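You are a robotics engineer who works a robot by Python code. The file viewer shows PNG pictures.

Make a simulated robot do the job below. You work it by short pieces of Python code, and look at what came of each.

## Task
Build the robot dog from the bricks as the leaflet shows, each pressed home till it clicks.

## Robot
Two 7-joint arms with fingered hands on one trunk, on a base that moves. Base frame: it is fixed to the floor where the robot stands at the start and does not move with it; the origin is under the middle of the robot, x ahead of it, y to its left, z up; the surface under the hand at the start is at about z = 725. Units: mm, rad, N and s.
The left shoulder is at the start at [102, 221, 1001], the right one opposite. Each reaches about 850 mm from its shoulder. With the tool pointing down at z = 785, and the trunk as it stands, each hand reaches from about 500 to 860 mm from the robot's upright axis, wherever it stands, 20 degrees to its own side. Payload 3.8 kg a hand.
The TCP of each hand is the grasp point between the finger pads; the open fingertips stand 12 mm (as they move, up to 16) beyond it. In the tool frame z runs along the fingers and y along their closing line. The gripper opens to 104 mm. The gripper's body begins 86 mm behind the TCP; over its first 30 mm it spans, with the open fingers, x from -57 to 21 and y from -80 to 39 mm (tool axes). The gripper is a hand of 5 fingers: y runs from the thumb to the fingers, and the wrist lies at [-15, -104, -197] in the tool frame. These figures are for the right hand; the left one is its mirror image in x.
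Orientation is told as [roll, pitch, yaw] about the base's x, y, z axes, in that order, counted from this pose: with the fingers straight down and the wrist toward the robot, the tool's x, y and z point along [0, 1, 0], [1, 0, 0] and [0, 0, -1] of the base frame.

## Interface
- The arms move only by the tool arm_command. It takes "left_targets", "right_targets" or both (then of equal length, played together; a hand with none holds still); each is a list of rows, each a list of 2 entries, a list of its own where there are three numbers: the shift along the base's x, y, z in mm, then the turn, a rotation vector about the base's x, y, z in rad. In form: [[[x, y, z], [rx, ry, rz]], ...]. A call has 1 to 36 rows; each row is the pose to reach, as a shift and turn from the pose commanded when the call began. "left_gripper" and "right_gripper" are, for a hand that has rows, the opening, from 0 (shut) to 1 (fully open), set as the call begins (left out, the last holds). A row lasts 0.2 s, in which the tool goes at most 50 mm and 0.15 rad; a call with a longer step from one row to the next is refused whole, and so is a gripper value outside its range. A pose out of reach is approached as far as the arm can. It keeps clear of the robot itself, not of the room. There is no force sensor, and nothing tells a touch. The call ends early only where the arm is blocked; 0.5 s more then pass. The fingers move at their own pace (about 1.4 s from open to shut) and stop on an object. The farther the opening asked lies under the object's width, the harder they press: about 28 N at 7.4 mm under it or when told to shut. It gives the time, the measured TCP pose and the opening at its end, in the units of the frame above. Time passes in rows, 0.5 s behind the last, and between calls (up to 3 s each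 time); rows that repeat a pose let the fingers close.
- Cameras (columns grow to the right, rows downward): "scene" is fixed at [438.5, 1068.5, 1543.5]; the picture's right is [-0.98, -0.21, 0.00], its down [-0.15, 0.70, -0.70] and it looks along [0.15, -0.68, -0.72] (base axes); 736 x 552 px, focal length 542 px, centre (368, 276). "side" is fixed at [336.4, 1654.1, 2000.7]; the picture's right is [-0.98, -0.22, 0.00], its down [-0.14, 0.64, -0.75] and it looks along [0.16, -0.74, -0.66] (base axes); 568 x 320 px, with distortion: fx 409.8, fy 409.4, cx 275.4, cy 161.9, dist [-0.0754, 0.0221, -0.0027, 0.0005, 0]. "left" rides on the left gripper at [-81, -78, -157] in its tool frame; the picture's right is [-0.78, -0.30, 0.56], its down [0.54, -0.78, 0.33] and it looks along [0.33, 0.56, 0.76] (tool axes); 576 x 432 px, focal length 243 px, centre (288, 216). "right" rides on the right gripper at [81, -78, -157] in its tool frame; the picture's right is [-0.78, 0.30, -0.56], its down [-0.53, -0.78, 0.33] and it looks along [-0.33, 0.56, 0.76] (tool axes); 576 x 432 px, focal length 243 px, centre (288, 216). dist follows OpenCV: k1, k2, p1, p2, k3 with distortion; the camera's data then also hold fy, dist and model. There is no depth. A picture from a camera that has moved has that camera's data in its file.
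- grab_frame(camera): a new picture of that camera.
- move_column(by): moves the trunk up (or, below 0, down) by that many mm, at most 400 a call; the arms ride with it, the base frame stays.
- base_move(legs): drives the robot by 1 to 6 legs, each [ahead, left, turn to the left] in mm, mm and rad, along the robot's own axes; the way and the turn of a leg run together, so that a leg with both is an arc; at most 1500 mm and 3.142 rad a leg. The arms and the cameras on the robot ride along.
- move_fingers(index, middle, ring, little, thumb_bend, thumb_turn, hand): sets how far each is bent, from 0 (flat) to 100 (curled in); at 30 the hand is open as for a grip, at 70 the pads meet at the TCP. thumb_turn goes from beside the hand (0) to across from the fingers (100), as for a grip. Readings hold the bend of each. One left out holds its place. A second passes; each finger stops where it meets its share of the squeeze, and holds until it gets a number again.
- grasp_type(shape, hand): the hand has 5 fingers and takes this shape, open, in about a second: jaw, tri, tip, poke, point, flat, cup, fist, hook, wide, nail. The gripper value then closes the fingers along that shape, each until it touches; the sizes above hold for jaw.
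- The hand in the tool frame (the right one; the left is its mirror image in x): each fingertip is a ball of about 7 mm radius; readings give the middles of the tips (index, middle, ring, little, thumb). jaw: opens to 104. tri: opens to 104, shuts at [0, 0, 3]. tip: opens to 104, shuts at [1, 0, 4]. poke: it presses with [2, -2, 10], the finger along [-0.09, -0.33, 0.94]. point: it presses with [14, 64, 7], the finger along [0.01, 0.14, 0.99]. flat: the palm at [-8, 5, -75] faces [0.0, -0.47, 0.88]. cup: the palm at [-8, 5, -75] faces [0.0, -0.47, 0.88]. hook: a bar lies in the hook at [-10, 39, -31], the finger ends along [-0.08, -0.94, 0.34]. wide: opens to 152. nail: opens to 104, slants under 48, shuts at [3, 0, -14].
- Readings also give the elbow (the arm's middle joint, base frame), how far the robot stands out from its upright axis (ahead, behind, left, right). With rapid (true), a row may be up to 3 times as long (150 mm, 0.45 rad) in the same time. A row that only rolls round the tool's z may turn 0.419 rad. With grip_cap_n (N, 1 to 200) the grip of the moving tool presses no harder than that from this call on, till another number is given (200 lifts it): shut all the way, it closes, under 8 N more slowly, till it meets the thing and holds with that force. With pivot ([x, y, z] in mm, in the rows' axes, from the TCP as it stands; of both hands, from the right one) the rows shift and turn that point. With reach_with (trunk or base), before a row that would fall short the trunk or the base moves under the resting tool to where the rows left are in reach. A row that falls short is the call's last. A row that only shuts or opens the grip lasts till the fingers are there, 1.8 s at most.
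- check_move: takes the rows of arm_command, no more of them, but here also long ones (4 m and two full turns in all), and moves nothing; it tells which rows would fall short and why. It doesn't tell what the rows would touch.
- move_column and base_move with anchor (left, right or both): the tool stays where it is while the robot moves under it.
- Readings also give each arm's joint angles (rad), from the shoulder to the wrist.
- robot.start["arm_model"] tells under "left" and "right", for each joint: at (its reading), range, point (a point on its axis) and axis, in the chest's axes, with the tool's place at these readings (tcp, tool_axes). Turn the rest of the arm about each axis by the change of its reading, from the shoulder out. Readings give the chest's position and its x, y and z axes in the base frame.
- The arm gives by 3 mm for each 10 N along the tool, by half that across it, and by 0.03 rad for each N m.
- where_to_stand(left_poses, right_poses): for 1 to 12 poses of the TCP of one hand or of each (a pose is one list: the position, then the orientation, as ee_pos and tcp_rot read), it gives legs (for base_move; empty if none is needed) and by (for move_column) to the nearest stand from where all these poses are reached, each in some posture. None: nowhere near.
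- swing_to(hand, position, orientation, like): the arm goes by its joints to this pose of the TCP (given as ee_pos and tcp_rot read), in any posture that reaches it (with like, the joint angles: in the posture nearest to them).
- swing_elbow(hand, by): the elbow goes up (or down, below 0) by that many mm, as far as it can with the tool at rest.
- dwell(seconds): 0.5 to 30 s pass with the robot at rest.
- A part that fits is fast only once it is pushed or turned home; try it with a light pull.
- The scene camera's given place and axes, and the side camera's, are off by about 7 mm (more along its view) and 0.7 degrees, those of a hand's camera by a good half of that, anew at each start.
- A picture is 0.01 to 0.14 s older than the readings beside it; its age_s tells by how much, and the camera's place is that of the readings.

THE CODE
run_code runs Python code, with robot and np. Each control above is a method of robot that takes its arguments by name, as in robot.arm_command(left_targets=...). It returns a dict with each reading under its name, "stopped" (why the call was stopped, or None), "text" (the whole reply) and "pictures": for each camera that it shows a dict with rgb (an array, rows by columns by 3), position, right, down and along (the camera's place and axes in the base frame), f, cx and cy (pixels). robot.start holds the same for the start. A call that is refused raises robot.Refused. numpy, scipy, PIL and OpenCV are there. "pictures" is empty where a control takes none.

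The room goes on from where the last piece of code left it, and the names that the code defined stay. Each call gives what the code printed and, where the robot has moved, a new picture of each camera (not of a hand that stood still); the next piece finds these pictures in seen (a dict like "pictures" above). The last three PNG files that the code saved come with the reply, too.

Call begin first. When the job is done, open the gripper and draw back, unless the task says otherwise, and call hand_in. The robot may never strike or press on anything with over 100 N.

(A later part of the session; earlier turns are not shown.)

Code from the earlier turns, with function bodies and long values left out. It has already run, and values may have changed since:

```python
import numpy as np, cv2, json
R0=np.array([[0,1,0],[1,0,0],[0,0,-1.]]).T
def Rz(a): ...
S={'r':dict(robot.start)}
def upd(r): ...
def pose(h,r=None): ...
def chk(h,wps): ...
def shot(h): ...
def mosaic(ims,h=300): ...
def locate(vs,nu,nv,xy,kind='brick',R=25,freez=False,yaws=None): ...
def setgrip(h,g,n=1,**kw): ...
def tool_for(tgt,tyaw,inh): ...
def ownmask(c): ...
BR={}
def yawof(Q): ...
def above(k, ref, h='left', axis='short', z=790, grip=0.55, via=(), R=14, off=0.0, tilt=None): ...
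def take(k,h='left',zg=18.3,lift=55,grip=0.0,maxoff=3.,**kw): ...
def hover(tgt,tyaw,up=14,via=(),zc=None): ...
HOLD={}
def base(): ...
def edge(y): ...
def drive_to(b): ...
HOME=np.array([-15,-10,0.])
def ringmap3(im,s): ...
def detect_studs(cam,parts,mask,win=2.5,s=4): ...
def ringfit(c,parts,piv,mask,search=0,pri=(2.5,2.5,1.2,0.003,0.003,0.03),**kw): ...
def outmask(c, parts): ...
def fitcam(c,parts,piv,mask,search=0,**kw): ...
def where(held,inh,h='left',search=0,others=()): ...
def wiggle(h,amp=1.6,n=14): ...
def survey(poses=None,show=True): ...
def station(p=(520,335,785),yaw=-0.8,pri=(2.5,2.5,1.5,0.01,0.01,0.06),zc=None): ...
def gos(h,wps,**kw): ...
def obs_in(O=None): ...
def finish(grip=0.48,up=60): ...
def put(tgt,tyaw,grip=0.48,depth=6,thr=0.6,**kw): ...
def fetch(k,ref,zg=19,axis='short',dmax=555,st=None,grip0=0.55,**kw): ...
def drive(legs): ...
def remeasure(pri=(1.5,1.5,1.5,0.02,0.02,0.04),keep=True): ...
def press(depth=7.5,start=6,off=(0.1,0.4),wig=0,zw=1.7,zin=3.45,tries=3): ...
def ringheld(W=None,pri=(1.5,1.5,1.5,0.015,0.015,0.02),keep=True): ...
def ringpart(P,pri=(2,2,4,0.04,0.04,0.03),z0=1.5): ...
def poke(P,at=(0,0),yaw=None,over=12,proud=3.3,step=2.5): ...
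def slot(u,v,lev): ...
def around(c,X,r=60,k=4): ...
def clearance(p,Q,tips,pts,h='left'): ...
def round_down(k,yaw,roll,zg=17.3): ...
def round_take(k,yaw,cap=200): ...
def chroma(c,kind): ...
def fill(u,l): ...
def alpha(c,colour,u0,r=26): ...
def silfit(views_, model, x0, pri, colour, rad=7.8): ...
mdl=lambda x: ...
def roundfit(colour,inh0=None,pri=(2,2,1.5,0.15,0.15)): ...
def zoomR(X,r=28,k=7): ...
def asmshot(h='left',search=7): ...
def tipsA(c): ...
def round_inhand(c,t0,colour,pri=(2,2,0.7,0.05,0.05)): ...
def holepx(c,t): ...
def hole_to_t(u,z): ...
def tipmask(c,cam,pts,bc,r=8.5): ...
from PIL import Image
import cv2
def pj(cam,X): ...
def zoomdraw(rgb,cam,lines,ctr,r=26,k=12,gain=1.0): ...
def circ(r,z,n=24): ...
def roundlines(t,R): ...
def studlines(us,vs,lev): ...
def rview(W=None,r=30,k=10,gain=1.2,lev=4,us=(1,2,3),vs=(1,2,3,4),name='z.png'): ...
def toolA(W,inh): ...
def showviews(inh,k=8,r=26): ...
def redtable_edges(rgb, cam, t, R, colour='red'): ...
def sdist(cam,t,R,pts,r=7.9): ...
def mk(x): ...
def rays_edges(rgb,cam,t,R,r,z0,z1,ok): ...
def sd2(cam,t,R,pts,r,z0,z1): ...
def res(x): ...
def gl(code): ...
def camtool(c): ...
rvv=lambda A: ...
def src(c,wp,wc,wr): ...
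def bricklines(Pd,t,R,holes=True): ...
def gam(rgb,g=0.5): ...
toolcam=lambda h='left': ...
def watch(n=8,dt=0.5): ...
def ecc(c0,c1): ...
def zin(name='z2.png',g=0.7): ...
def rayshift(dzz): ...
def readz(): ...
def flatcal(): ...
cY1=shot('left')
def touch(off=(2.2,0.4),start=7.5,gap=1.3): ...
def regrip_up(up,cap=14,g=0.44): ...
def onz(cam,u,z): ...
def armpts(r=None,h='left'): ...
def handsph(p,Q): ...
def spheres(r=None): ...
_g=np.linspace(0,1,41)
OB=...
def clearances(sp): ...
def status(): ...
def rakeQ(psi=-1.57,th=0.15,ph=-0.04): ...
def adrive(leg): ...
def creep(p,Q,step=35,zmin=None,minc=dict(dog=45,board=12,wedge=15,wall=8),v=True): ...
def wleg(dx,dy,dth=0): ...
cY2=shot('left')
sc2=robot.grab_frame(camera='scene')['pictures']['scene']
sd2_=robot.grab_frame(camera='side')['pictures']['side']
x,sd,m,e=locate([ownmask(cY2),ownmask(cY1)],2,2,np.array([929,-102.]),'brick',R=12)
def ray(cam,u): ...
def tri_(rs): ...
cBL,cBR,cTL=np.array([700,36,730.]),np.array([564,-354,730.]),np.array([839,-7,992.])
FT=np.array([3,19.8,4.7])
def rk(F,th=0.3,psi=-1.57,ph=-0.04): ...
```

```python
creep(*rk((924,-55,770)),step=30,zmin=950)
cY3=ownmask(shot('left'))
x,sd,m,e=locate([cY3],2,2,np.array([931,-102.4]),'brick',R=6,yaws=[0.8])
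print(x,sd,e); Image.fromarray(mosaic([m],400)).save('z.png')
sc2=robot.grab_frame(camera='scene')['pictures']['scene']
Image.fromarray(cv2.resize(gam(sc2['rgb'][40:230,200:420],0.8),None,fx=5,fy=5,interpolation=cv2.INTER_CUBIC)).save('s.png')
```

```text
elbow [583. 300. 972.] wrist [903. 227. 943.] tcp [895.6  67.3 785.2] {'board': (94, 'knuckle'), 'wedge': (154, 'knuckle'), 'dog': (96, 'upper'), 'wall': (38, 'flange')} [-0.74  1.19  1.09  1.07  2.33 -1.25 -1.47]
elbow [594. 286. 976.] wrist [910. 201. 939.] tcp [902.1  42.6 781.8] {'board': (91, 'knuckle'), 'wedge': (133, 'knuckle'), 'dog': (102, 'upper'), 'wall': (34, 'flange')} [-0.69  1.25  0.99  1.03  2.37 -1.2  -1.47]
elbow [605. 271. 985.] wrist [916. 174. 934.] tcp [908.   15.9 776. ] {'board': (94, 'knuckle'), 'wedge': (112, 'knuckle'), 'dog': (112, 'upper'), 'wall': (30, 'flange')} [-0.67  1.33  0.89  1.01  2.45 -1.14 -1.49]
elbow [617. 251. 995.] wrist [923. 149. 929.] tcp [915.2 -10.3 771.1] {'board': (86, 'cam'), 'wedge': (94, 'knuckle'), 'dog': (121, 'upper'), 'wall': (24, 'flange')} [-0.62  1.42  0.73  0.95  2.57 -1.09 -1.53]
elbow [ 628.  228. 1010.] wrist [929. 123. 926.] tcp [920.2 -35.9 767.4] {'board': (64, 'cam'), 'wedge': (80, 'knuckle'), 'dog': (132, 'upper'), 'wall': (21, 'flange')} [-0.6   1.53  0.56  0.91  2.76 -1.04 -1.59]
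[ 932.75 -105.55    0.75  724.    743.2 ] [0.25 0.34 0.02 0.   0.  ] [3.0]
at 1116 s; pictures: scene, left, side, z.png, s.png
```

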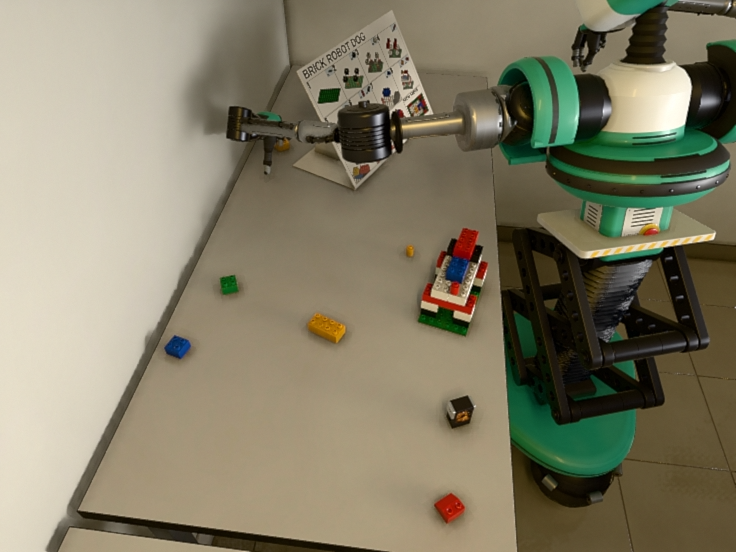

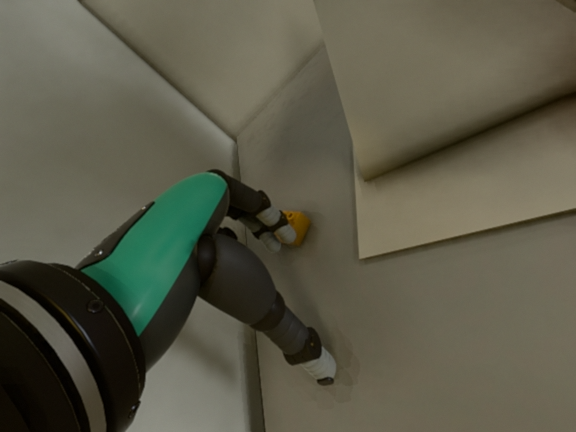

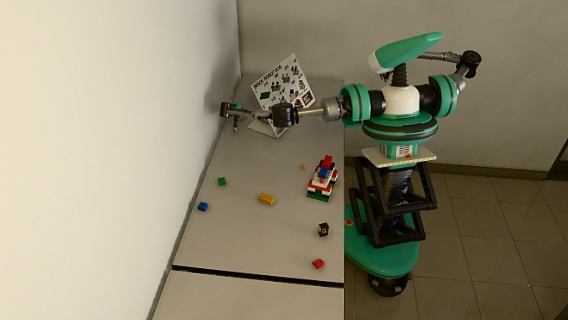

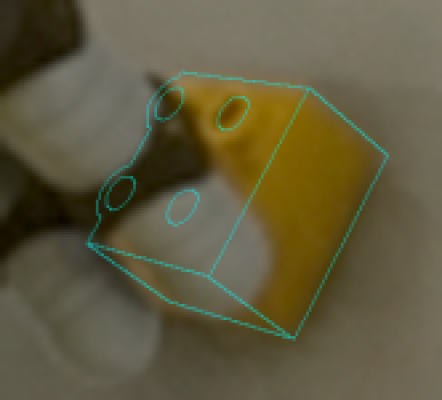

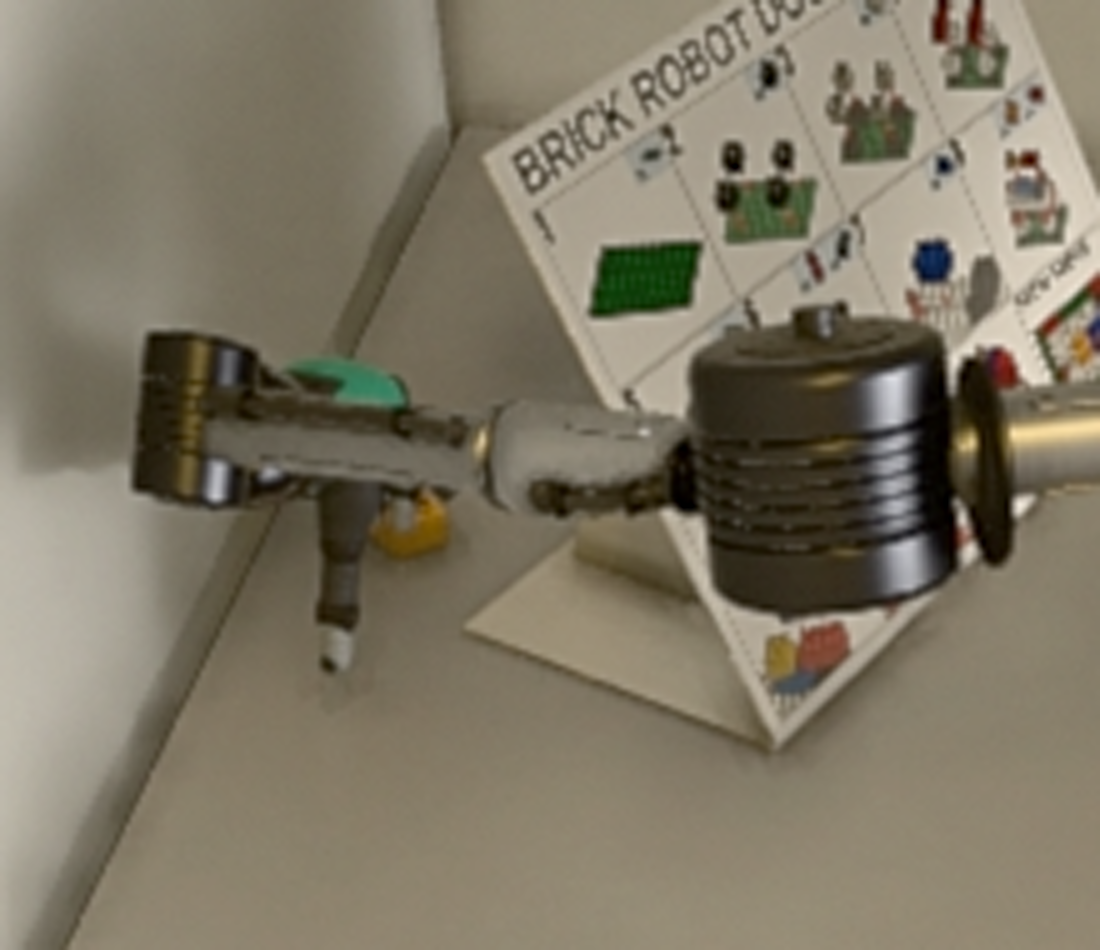

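```python
upd(robot.swing_elbow(hand='left',by=-45)); status()
creep(*rk((931,-100,765)),step=24)
if armpts()[0][3][2]>990: upd(robot.swing_elbow(hand='left',by=float(965-armpts()[0][3][2]))); status()
cY4=ownmask(shot('left'))
```

```text
elbow [621. 232. 968.] wrist [929. 123. 926.] tcp [920.4 -36.  767.5] {'board': (64, 'cam'), 'wedge': (80, 'knuckle'), 'dog': (116, 'upper'), 'wall': (21, 'flange')} [ 0.    1.36  0.31  0.91  2.33 -1.13 -1.44]
elbow [625. 216. 967.] wrist [931. 102. 924.] tcp [924.8 -57.6 766.9] {'board': (48, 'cam'), 'wedge': (72, 'knuckle'), 'dog': (119, 'upper'), 'wall': (19, 'flange')} [ 0.29  1.36  0.03  0.86  2.32 -1.12 -1.43]
elbow [629. 197. 957.] wrist [934.  78. 923.] tcp [925.7 -78.6 763.2] {'board': (34, 'cam'), 'wedge': (66, 'knuckle'), 'dog': (121, 'upper'), 'wall': (19, 'flange')} [ 0.54  1.3  -0.12  0.82  2.21 -1.13 -1.39]
at 1118 s; pictures: scene, left, side
```

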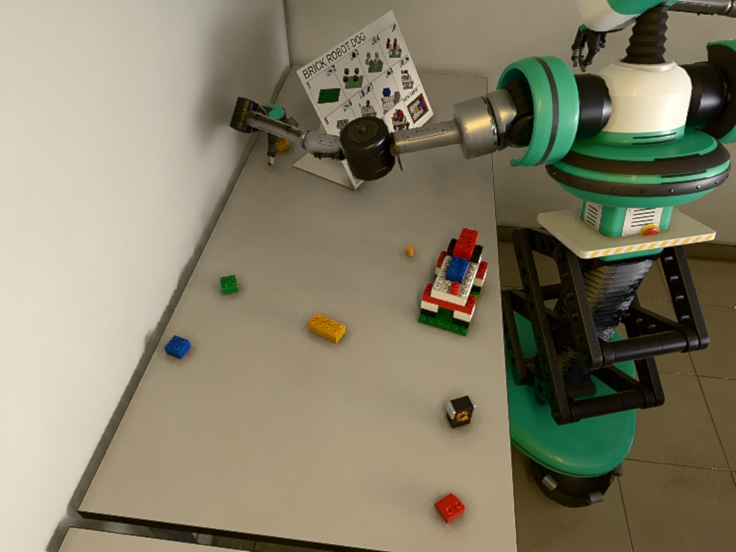

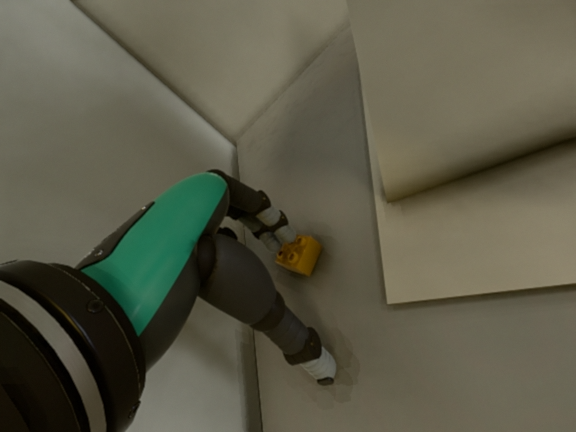

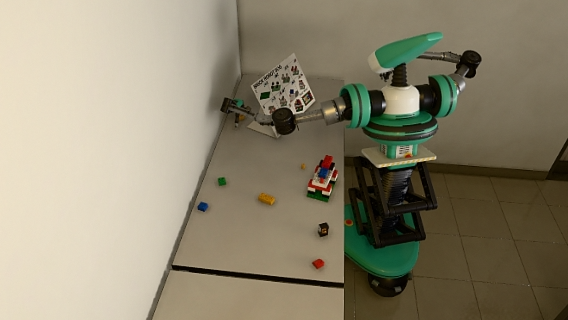

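```python
x,sd,m,e=locate([cY4],2,2,np.array([932,-104.]),'brick',R=6,yaws=[0.8])
print(x,sd,e); Image.fromarray(mosaic([m],400)).save('z.png')
print(S['r']['left_fingertips'])
yb=x[:2].copy()
creep(*rk((yb[0],yb[1]-32,763)),step=18)
creep(*rk((yb[0],yb[1]-32,739),0.15),step=12)
tp_,Q_=pose('left'); print([ (tp_+Q_@np.array(f_)).round(1) for f_ in S['r']['left_fingertips']])
```

```text
[ 933.83 -105.96    0.79  724.    743.2 ] [0.23 0.26 0.02 0.   0.  ] [2.7]
[[-5.9, 20.2, 4.9], [11.9, 19.3, 4.4], [24.9, -6.6, -55.0], [36.5, -7.9, -61.7], [-2.1, -79.2, -6.6]]
elbow [631. 184. 952.] wrist [937.  65. 921.] tcp [928.2 -92.6 763.8] {'board': (27, 'cam'), 'wedge': (67, 'knuckle'), 'dog': (122, 'upper'), 'wall': (18, 'flange')} [ 0.65  1.27 -0.18  0.79  2.14 -1.14 -1.37]
elbow [633. 172. 948.] wrist [938.  53. 921.] tcp [ 930.5 -105.6  761.4] {'board': (26, 'cam'), 'wedge': (69, 'knuckle'), 'dog': (124, 'upper'), 'wall': (16, 'flange')} [ 0.75  1.23 -0.22  0.75  2.08 -1.15 -1.36]
elbow [633. 163. 945.] wrist [938.  41. 920.] tcp [ 929.4 -117.9  761.5] {'board': (23, 'cam'), 'wedge': (70, 'knuckle'), 'dog': (126, 'upper'), 'wall': (18, 'wristcyl')} [ 0.8   1.2  -0.24  0.74  2.04 -1.15 -1.35]
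elbow [635. 154. 946.] wrist [938.  29. 920.] tcp [ 930.1 -117.3  749.7] {'board': (24, 'cam'), 'wedge': (69, 'cam'), 'dog': (128, 'upper'), 'wall': (17, 'wristcyl')} [ 0.88  1.19 -0.31  0.72  1.94 -1.16 -1.32]
elbow [636. 143. 947.] wrist [939.  17. 920.] tcp [ 930.2 -117.2  740. ] {'board': (26, 'fore'), 'wedge': (60, 'cam'), 'dog': (131, 'upper'), 'wall': (17, 'wristcyl')} [ 0.96  1.16 -0.37  0.68  1.86 -1.18 -1.28]
[array([ 924.3, -137.9,  738. ]), array([ 942.1, -137. ,  739.1]), array([ 953. , -102.4,  794.3]), array([ 964.4, -100.1,  801.2]), array([928.6, -37.9, 734.4])]
at 1122 s; pictures: scene, left, side, z.png
```

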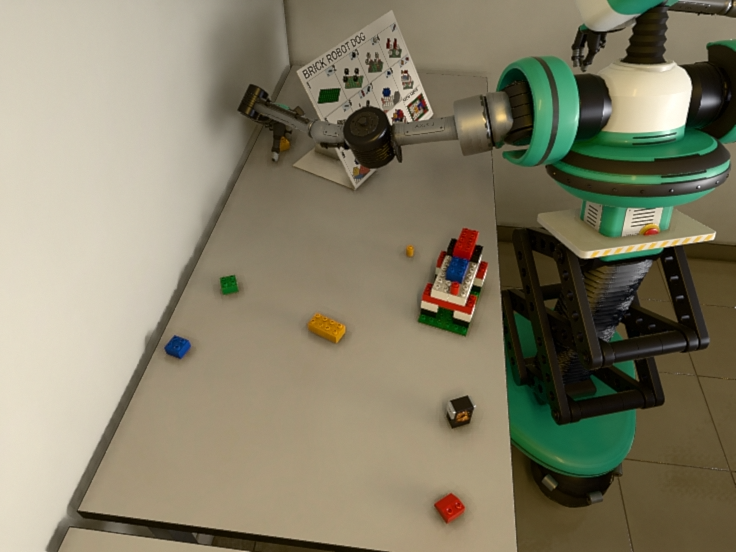

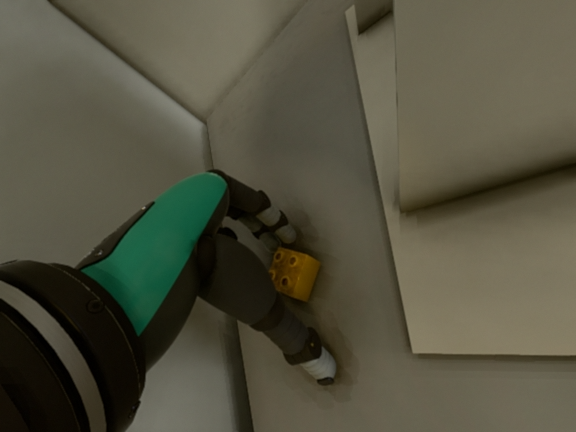

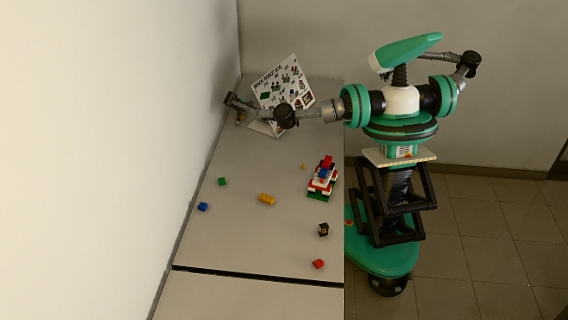

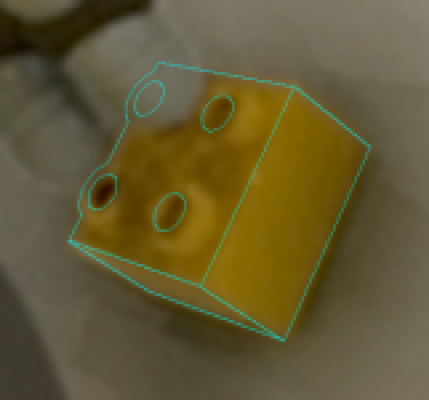

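```python
gos('left',[rk((932,-112,739),0.14),rk((928,-75,739),0.12)],step=6,hold=1); status()
```

```text
elbow [632. 196. 964.] wrist [934.  71. 926.] tcp [926.1 -55.5 741.6] {'board': (32, 'cam'), 'wedge': (66, 'knuckle'), 'dog': (123, 'upper'), 'wall': (18, 'wristcyl')} [ 0.59  1.33 -0.22  0.83  2.07 -1.15 -1.31]
at 1125 s; pictures: scene, left, side
```

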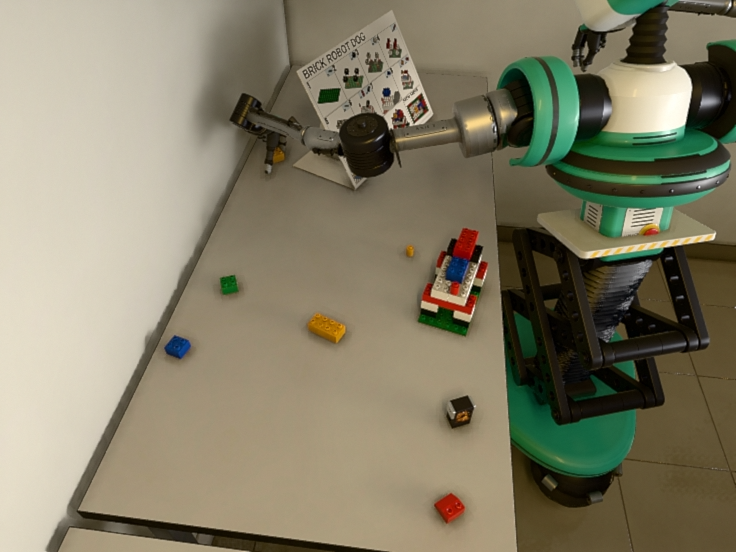

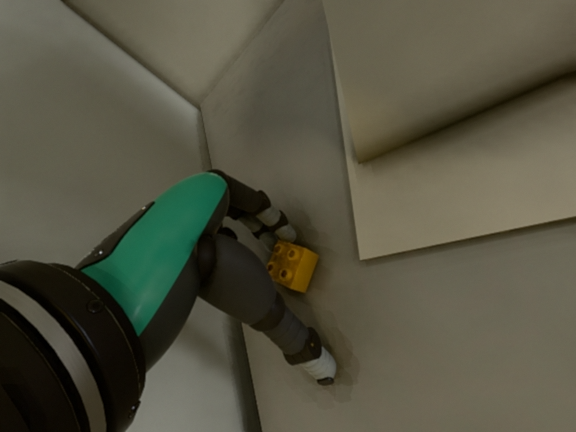

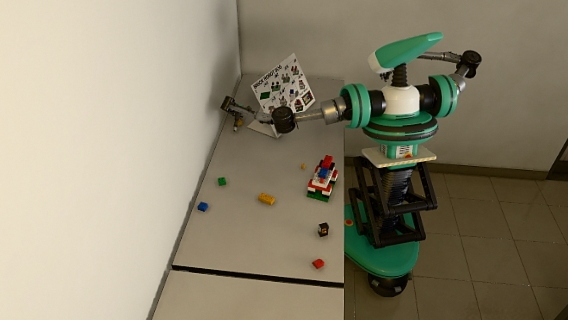

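```python
gos('left',[rk((922,-25,739),0.12),rk((912,20,739),0.12,-1.5)],step=8,hold=0); status()
c1=shot('left')
gos('left',[rk((897,65,739),0.12,-1.38),rk((878,110,739),0.12,-1.25)],step=8,hold=1); status()
Image.fromarray(c1['rgb']).save('z.png')
```

```text
elbow [595. 274. 955.] wrist [905. 167. 927.] tcp [907.6  39.5 742.3] {'board': (98, 'cam'), 'wedge': (118, 'knuckle'), 'dog': (93, 'upper'), 'wall': (36, 'palm')} [-0.42  1.23  0.82  1.07  2.02 -1.17 -1.27]
elbow [517. 345. 923.] wrist [833. 253. 926.] tcp [868.7 128.  741.7] {'board': (118, 'knuckle'), 'wedge': (187, 'knuckle'), 'dog': (36, 'elbow'), 'wall': (69, 'knuckle')} [-0.67  0.87  1.19  1.43  1.79 -1.12 -1.03]
at 1131 s; pictures: scene, left, side, z.png
```

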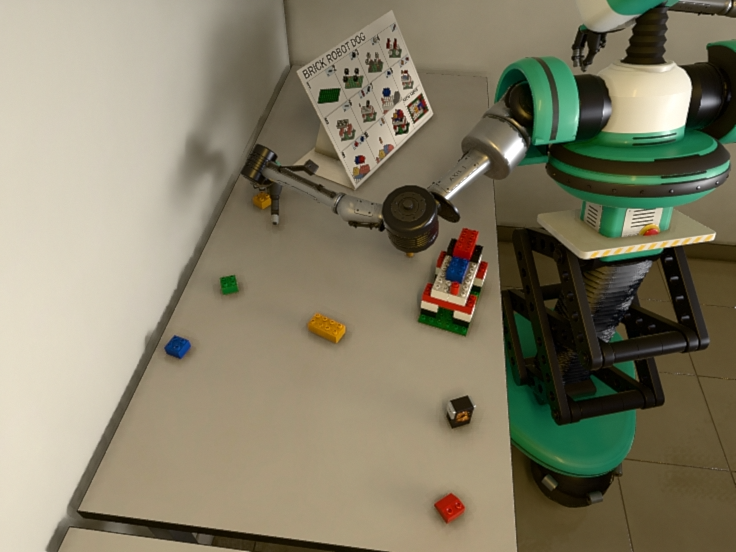

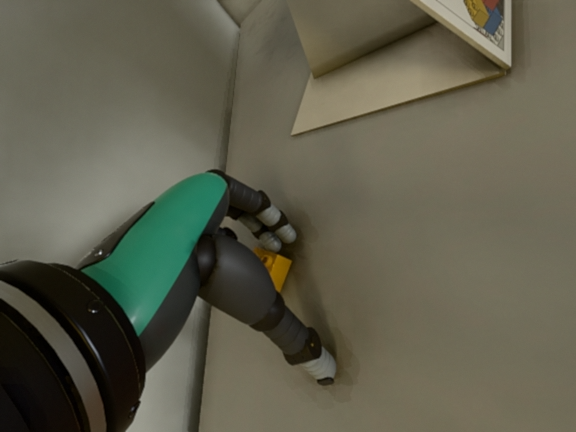

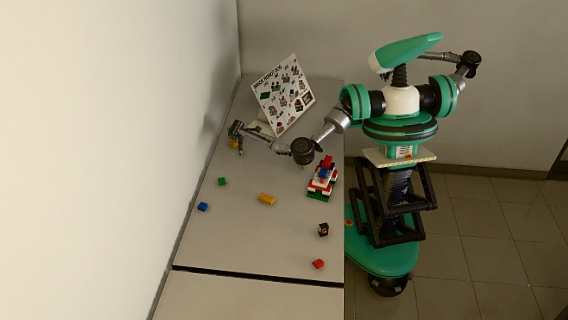

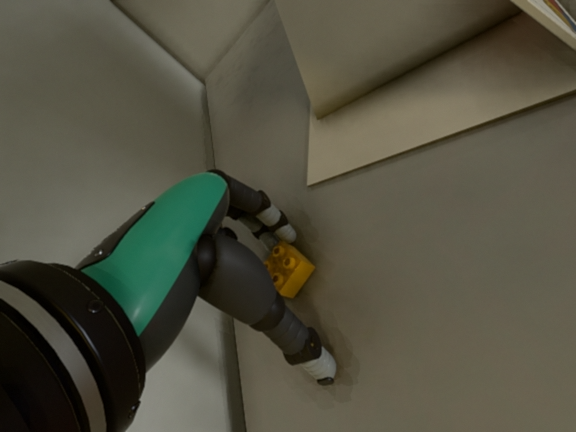

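```python
gos('left',[rk((877,100,742),0.12,-1.25),rk((877,100,775),0.12,-1.25)],step=10)
upd(robot.swing_elbow(hand='left',by=70)); status()
creep([880,125,800],Rz(-1.2)@R0,step=25,zmin=985)
r=upd(robot.grasp_type(shape='tri',hand='left')); r=setgrip('left',0.55,3); print(r['left_fingertips'])
c1=ownmask(shot('left'))
```

```text
elbow [525. 353. 961.] wrist [835. 240. 961.] tcp [868.5 117.2 776.2] {'board': (102, 'knuckle'), 'wedge': (177, 'knuckle'), 'dog': (70, 'elbow'), 'wall': (70, 'knuckle')} [-0.86  0.92  1.28  1.47  1.9  -1.07 -0.98]
elbow [536. 346. 963.] wrist [845. 235. 980.] tcp [873.6 120.6 789. ] {'board': (105, 'knuckle'), 'wedge': (180, 'knuckle'), 'dog': (77, 'elbow'), 'wall': (61, 'knuckle')} [-0.83  0.97  1.31  1.44  1.83 -1.15 -0.89]
elbow [547. 336. 964.] wrist [856. 227. 997.] tcp [880.9 126.8 799.3] {'board': (112, 'knuckle'), 'wedge': (185, 'knuckle'), 'dog': (82, 'upper'), 'wall': (50, 'knuckle')} [-0.83  1.01  1.35  1.4   1.77 -1.24 -0.83]
[[-7.7, 34.9, 3.4], [8.6, 36.0, 3.7], [25.1, -7.7, -55.3], [36.2, -7.9, -60.4], [0.1, -36.0, 2.7]]
at 1139 s; pictures: scene, left, side
```

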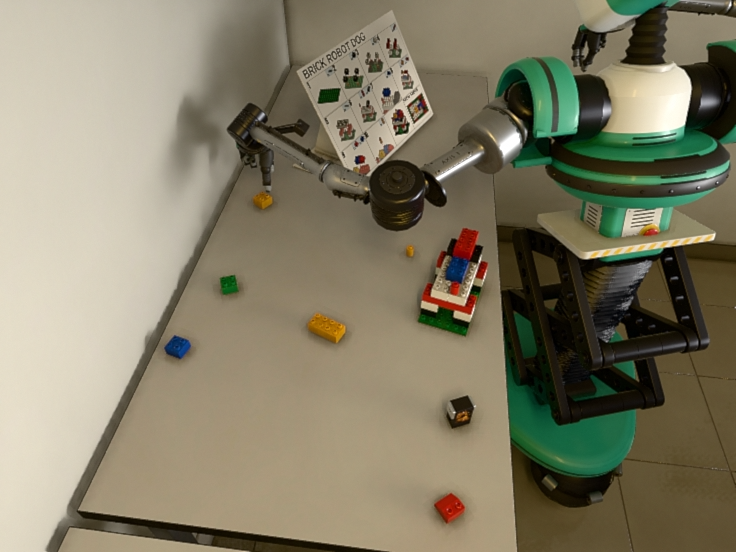

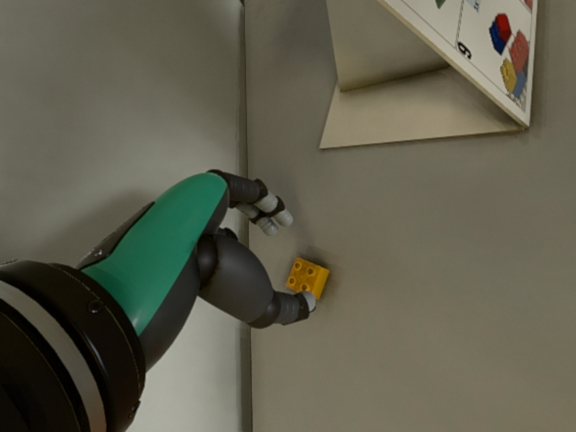

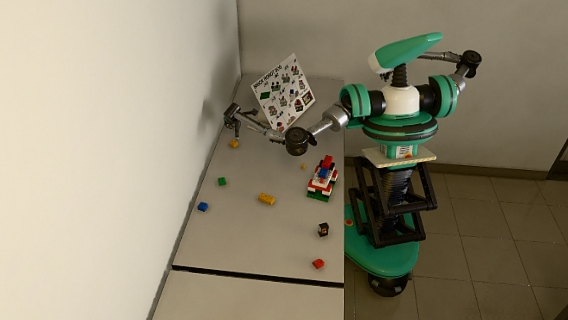

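```python
g0=onz(c1['cam'],(305,276),743.2)[:2]
x,sd,m,e=locate([c1],2,2,g0,'brick',R=8)
print(g0,x,sd,e); Image.fromarray(mosaic([m],400)).save('z.png')
BR['yel22']['xy']=x[:2].copy(); BR['yel22']['yaw']=x[2]
for k_ in range(-2,2):
    hy_=x[2]+k_*np.pi/2; print(round(hy_,2),clearances(handsph(np.r_[x[:2],743],Rz(hy_)@R0)),np.r_[x[:2],743]+Rz(hy_)@R0@[15,-104,-197])
```

```text
[896.97 131.94] [899.32 132.34   1.12 724.   743.2 ] [0.1  0.1  0.01 0.   0.  ] [5.4]
-2.02 {'board': (131, 'knuckle'), 'wedge': (196, 'knuckle'), 'dog': (386, 'cam'), 'wall': (-10, 'wrist')} [958.1  219.44 940.  ]
-0.45 {'board': (57, 'cam'), 'wedge': (152, 'cam'), 'dog': (348, 'wrist'), 'wall': (37, 'knuckle')} [812.22 191.12 940.  ]
1.12 {'board': (12, 'wrist'), 'wedge': (101, 'wrist'), 'dog': (397, 'palm'), 'wall': (37, 'cam')} [840.55  45.24 940.  ]
2.69 {'board': (114, 'knuckle'), 'wedge': (177, 'palm'), 'dog': (414, 'knuckle'), 'wall': (-45, 'cam')} [986.42  73.57 940.  ]
at 1139 s; pictures: z.png
```

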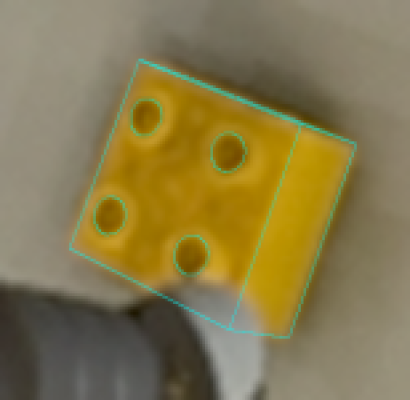

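```python
creep([885,135,805],Rz(-0.95)@R0,step=25,zmin=985)
adrive(wleg(-62,-15))
for i in range(3):
    adrive([0,0,0.135])
    if armpts()[0][3][2]<1000: upd(robot.swing_elbow(hand='left',by=float(1020-armpts()[0][3][2]))); status()
```

```text
elbow [542. 339. 959.] wrist [849. 228. 999.] tcp [880.8 128.4 801. ] {'board': (114, 'knuckle'), 'wedge': (188, 'knuckle'), 'dog': (77, 'elbow'), 'wall': (49, 'knuckle')} [-0.8   0.99  1.36  1.43  1.7  -1.22 -0.73]
elbow [537. 343. 959.] wrist [ 843.  228. 1001.] tcp [883.5 133.  803.4] {'board': (121, 'knuckle'), 'wedge': (194, 'knuckle'), 'dog': (74, 'elbow'), 'wall': (46, 'knuckle')} [-0.82  0.97  1.37  1.47  1.66 -1.19 -0.64]
elbow [532. 346. 958.] wrist [ 837.  228. 1001.] tcp [885.9 134.7 804.5] {'board': (126, 'knuckle'), 'wedge': (199, 'knuckle'), 'dog': (71, 'elbow'), 'wall': (43, 'knuckle')} [-0.83  0.95  1.38  1.5   1.61 -1.16 -0.53]
base [ 53.1  106.9   -1.15] clear 96 None [ 0.1 -0.3 -0.2]
elbow [515. 294. 973.] wrist [ 836.  229. 1003.] tcp [885.3 134.6 804.7] {'board': (125, 'knuckle'), 'wedge': (198, 'knuckle'), 'dog': (72, 'elbow'), 'wall': (44, 'knuckle')} [-0.74  1.15  1.31  1.11  1.69 -1.18 -0.72]
base [ 51.6  104.5   -1.01] clear 79 None [ 1.3  2.6 -0.6]
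elbow [519. 320. 991.] wrist [ 836.  230. 1002.] tcp [886.5 137.5 804.3] {'board': (129, 'knuckle'), 'wedge': (202, 'knuckle'), 'dog': (87, 'elbow'), 'wall': (42, 'knuckle')} [-0.66  1.33  1.09  1.13  1.77 -1.09 -0.66]
elbow [519. 320. 991.] wrist [ 836.  230. 1002.] tcp [886.4 137.3 804.5] {'board': (128, 'knuckle'), 'wedge': (201, 'knuckle'), 'dog': (87, 'elbow'), 'wall': (42, 'knuckle')} [-0.66  1.33  1.09  1.13  1.77 -1.09 -0.66]
base [ 48.1  103.    -0.87] clear 68 None [ 1.1  2.7 -0.3]
elbow [ 525.  337. 1026.] wrist [ 835.  231. 1002.] tcp [886.3 137.6 804.6] {'board': (129, 'knuckle'), 'wedge': (202, 'knuckle'), 'dog': (113, 'upper'), 'wall': (42, 'knuckle')} [-0.66  1.58  0.87  1.11  1.99 -0.95 -0.65]
base [ 54.8  106.1   -0.74] clear 50 None [ 0.9  1.  -0. ]
elbow [ 530.  338. 1056.] wrist [ 836.  230. 1003.] tcp [886.1 135.9 804.9] {'board': (127, 'knuckle'), 'wedge': (200, 'knuckle'), 'dog': (126, 'upper'), 'wall': (43, 'knuckle')} [-0.81  1.86  0.82  1.04  2.24 -0.85 -0.69]
at 1151 s; pictures: scene, right, left, side
```

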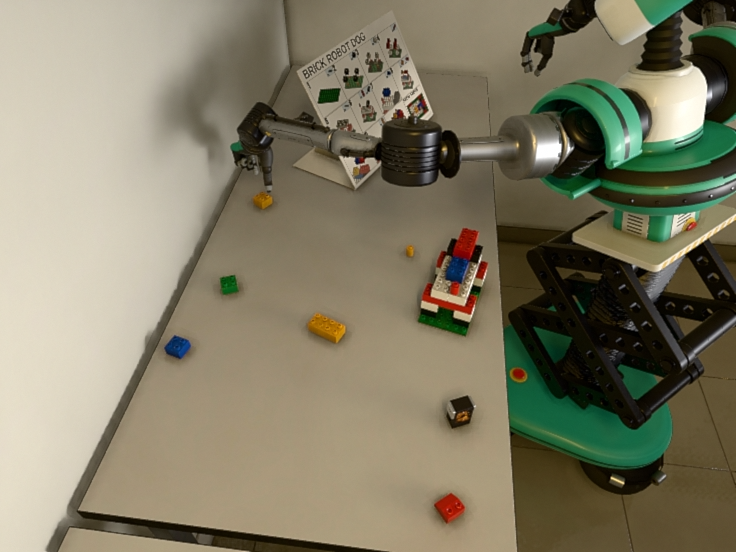

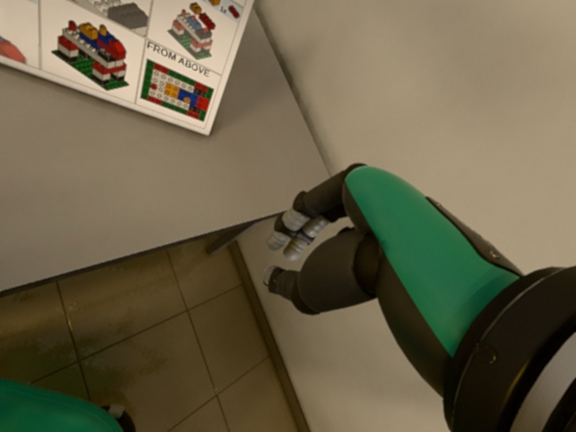

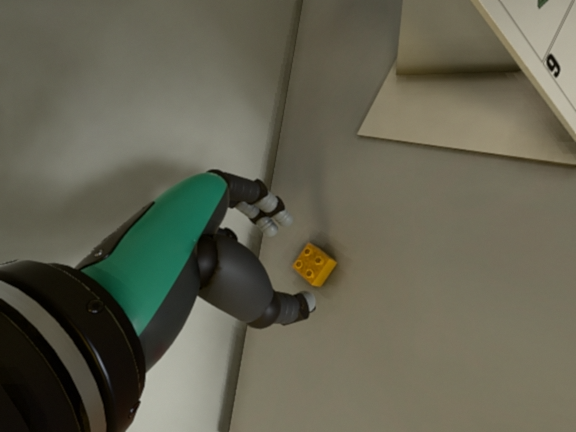

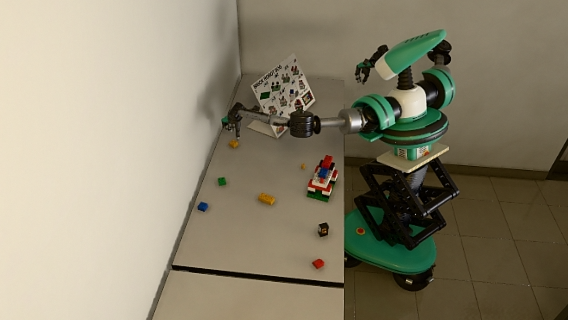

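```python
creep([899,132,790],Rz(-0.45)@R0,step=25,zmin=1000)
m=above('yel22',-0.45); status()
im=take('yel22',zg=19,grip_cap_n=14); status()
Image.fromarray(im).save('z.png')
print(HOLD['inh'],HOLD['held']['FL'])
```

```text
elbow [ 528.  342. 1058.] wrist [ 830.  224. 1000.] tcp [888.4 136.2 802. ] {'board': (118, 'cam'), 'wedge': (203, 'knuckle'), 'dog': (126, 'upper'), 'wall': (41, 'knuckle')} [-0.77  1.85  0.78  1.09  2.15 -0.79 -0.53]
elbow [ 526.  344. 1060.] wrist [824. 217. 997.] tcp [890.3 134.4 798.7] {'board': (104, 'cam'), 'wedge': (194, 'cam'), 'dog': (127, 'upper'), 'wall': (40, 'knuckle')} [-0.73  1.84  0.73  1.14  2.05 -0.74 -0.36]
elbow [ 527.  343. 1062.] wrist [820. 209. 993.] tcp [894.3 134.6 795. ] {'board': (92, 'cam'), 'wedge': (181, 'cam'), 'dog': (128, 'upper'), 'wall': (37, 'knuckle')} [-0.7   1.86  0.68  1.17  1.97 -0.7  -0.19]
elbow [ 527.  341. 1066.] wrist [815. 201. 991.] tcp [896.  132.9 792.7] {'board': (78, 'cam'), 'wedge': (168, 'cam'), 'dog': (130, 'upper'), 'wall': (38, 'knuckle')} [-0.67  1.87  0.63  1.19  1.87 -0.67 -0.  ]
elbow [ 527.  340. 1070.] wrist [811. 193. 987.] tcp [898.9 132.  790.3] {'board': (66, 'cam'), 'wedge': (156, 'cam'), 'dog': (131, 'upper'), 'wall': (37, 'knuckle')} [-0.64  1.88  0.58  1.22  1.76 -0.65  0.19]
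yel22 seen [899.22 133.34   1.11] moved [-0.1   0.99] [5.2]
elbow [ 528.  339. 1070.] wrist [812. 194. 988.] tcp [897.4 133.  789.4] {'board': (69, 'cam'), 'wedge': (159, 'cam'), 'dog': (131, 'upper'), 'wall': (38, 'knuckle')} [-0.65  1.88  0.58  1.21  1.79 -0.65  0.16]
before closing [ 0.05 -0.68 18.23] yaw -0.011 [3.1]
closed 26.9 [-9.8, 20.0, 4.6] [8.6, 20.7, 3.7] [0.4, -21.3, 3.5]
in hand [-0.52 -1.13 16.98] rot mrad [ -3.   3. -21.] sd [0.25 0.27 0.52] [8. 8. 7.] e [2.8]
elbow [ 527.  339. 1072.] wrist [813. 194. 996.] tcp [899.2 132.  796.9] {'board': (69, 'cam'), 'wedge': (159, 'cam'), 'dog': (132, 'upper'), 'wall': (36, 'knuckle')} [-0.62  1.89  0.58  1.21  1.79 -0.67  0.15]
(array([-0.52, -1.13, 16.98]), array([[ 0.02,  1.  , -0.  ],
       [ 1.  , -0.02, -0.  ],
       [-0.  , -0.  , -1.  ]])) [[-0.  1. -0.]
 [ 1.  0. -0.]
 [-0. -0. -1.]]
at 1162 s; pictures: scene, left, side, z.png
```

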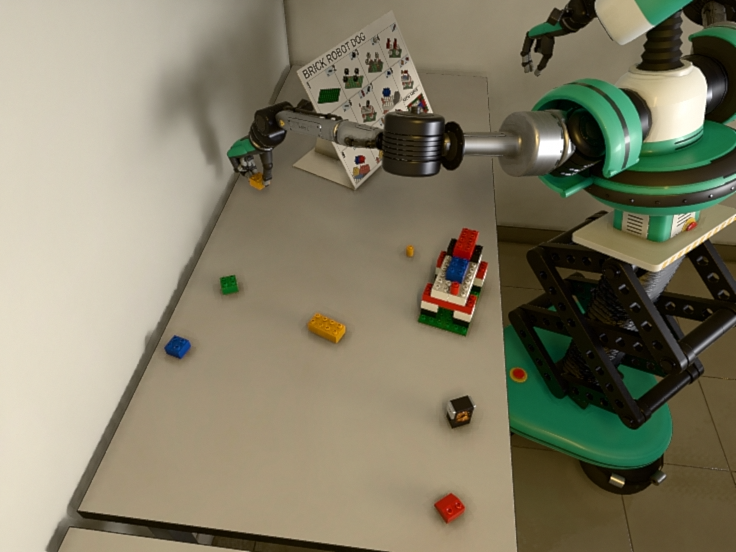

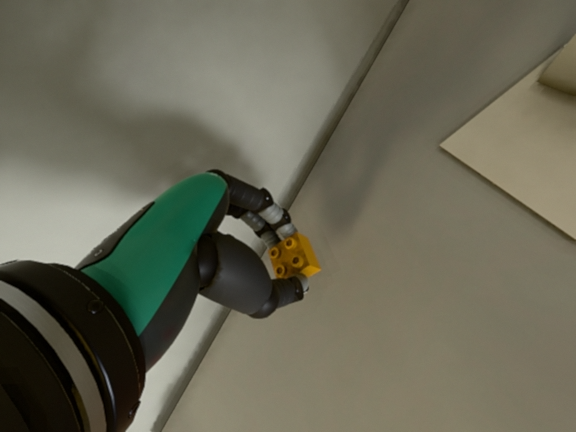

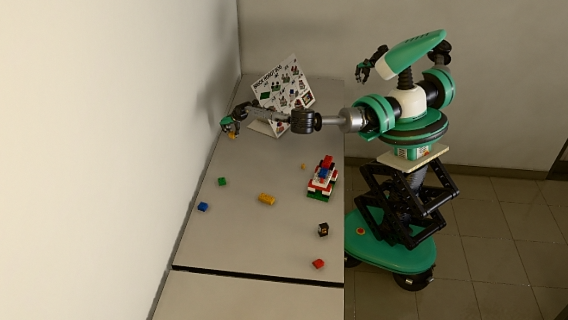

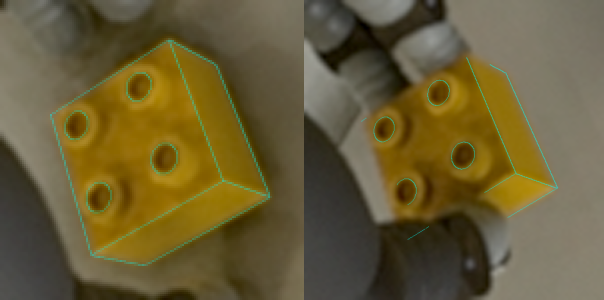

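```python
creep([840,210,900],Rz(-0.6)@R0,step=45,zmin=1020,v=False); status()
drive([wleg(-67,0)]); drive([[0,0,-base()[2]]]); status()
drive_to(HOME); status()
creep([565,345,875],Rz(-0.6)@R0,step=48,zmin=990,v=False); status()
```

```text
elbow [ 475.  413. 1000.] wrist [ 761.  282. 1098.] tcp [838.8 209.7 900.8] {'board': (174, 'knuckle'), 'wedge': (266, 'knuckle'), 'dog': (97, 'upper'), 'wall': (88, 'knuckle')} [-0.13  1.43  0.77  1.46  1.45 -1.24 -0.08]
base [-14.9  104.1   -0.73] clear 120 None
base [-14.2  103.6   -0.01] clear 140 None
elbow [  93.  614. 1001.] wrist [ 393.  707. 1099.] tcp [499.5 706.5 900.5] {'board': (684, 'upper'), 'wedge': (765, 'upper'), 'dog': (284, 'cam'), 'wall': (402, 'knuckle')} [-0.13  1.43  0.77  1.46  1.45 -1.24 -0.08]
base [-19.7  -11.5    0.01] clear 156 None
elbow [ 86. 504. 999.] wrist [ 385.  601. 1096.] tcp [492.9 601.6 898.3] {'board': (605, 'cam'), 'wedge': (691, 'cam'), 'dog': (223, 'cam'), 'wall': (417, 'knuckle')} [-0.13  1.43  0.77  1.46  1.45 -1.24 -0.08]
elbow [ 165.  481. 1097.] wrist [ 487.  416. 1075.] tcp [564.8 343.6 875.7] {'board': (348, 'knuckle'), 'wedge': (440, 'knuckle'), 'dog': (144, 'palm'), 'wall': (351, 'knuckle')} [-0.37  1.9   0.63  1.67  2.06 -0.88 -0.42]
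at 1177 s; pictures: scene, right, left, side
```

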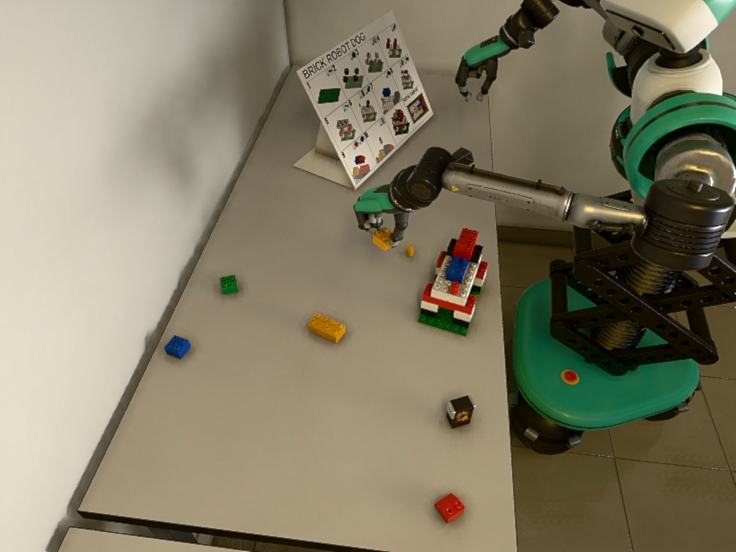

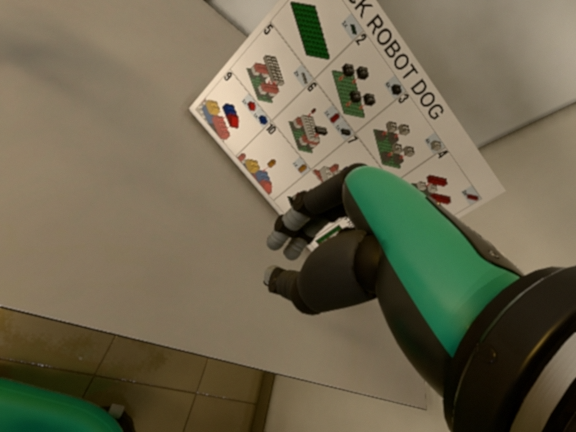

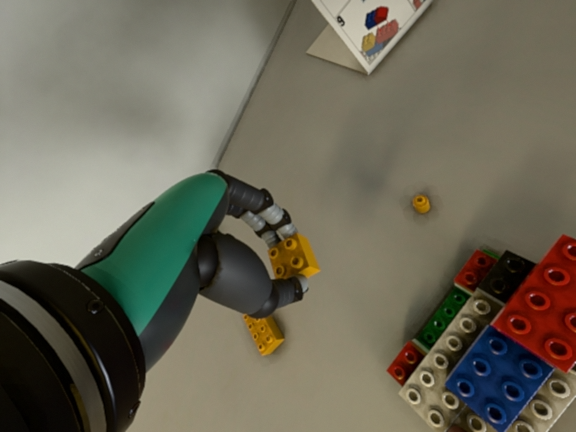

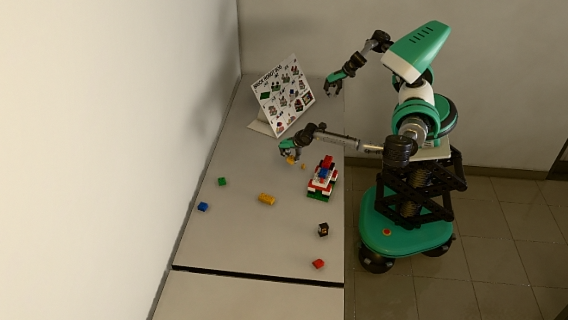

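```python
obs_in()
im=station(p=(575,305,868),yaw=-0.6)
Image.fromarray(im).save('z.png')
tgt=slot(3.5,2.5,5); tyaw=np.pi/2; HOLD['low']=False
print(yawof(tool_for(tgt,tyaw,HOLD['inh'])[1]))
hover(tgt,tyaw,up=12); status()
zin()
```

```text
inh [-0.52 -1.13 16.98] -> [ 0.   -0.87 16.84] rot [-8.  9. 13.] e [5.4, 8.2, 0.2, 5.7] [[0.0, 0.0, 0.3], [-0.3, 1.3, -2.0]]
-0.13836247794549617
elbow [ 48. 480. 909.] wrist [ 326.  383. 1056.] tcp [426.8 351.4 858.7] {'board': (423, 'knuckle'), 'wedge': (520, 'knuckle'), 'dog': (73, 'knuckle'), 'wall': (501, 'knuckle')} [-0.15  1.09  0.76  2.32  1.24 -1.43  0.27]
(array([-0.39,  0.01, 13.36]), array([0.01, 0.  , 0.  ]))
at 1185 s; pictures: scene, right, left, side, z.png, z2.png
```

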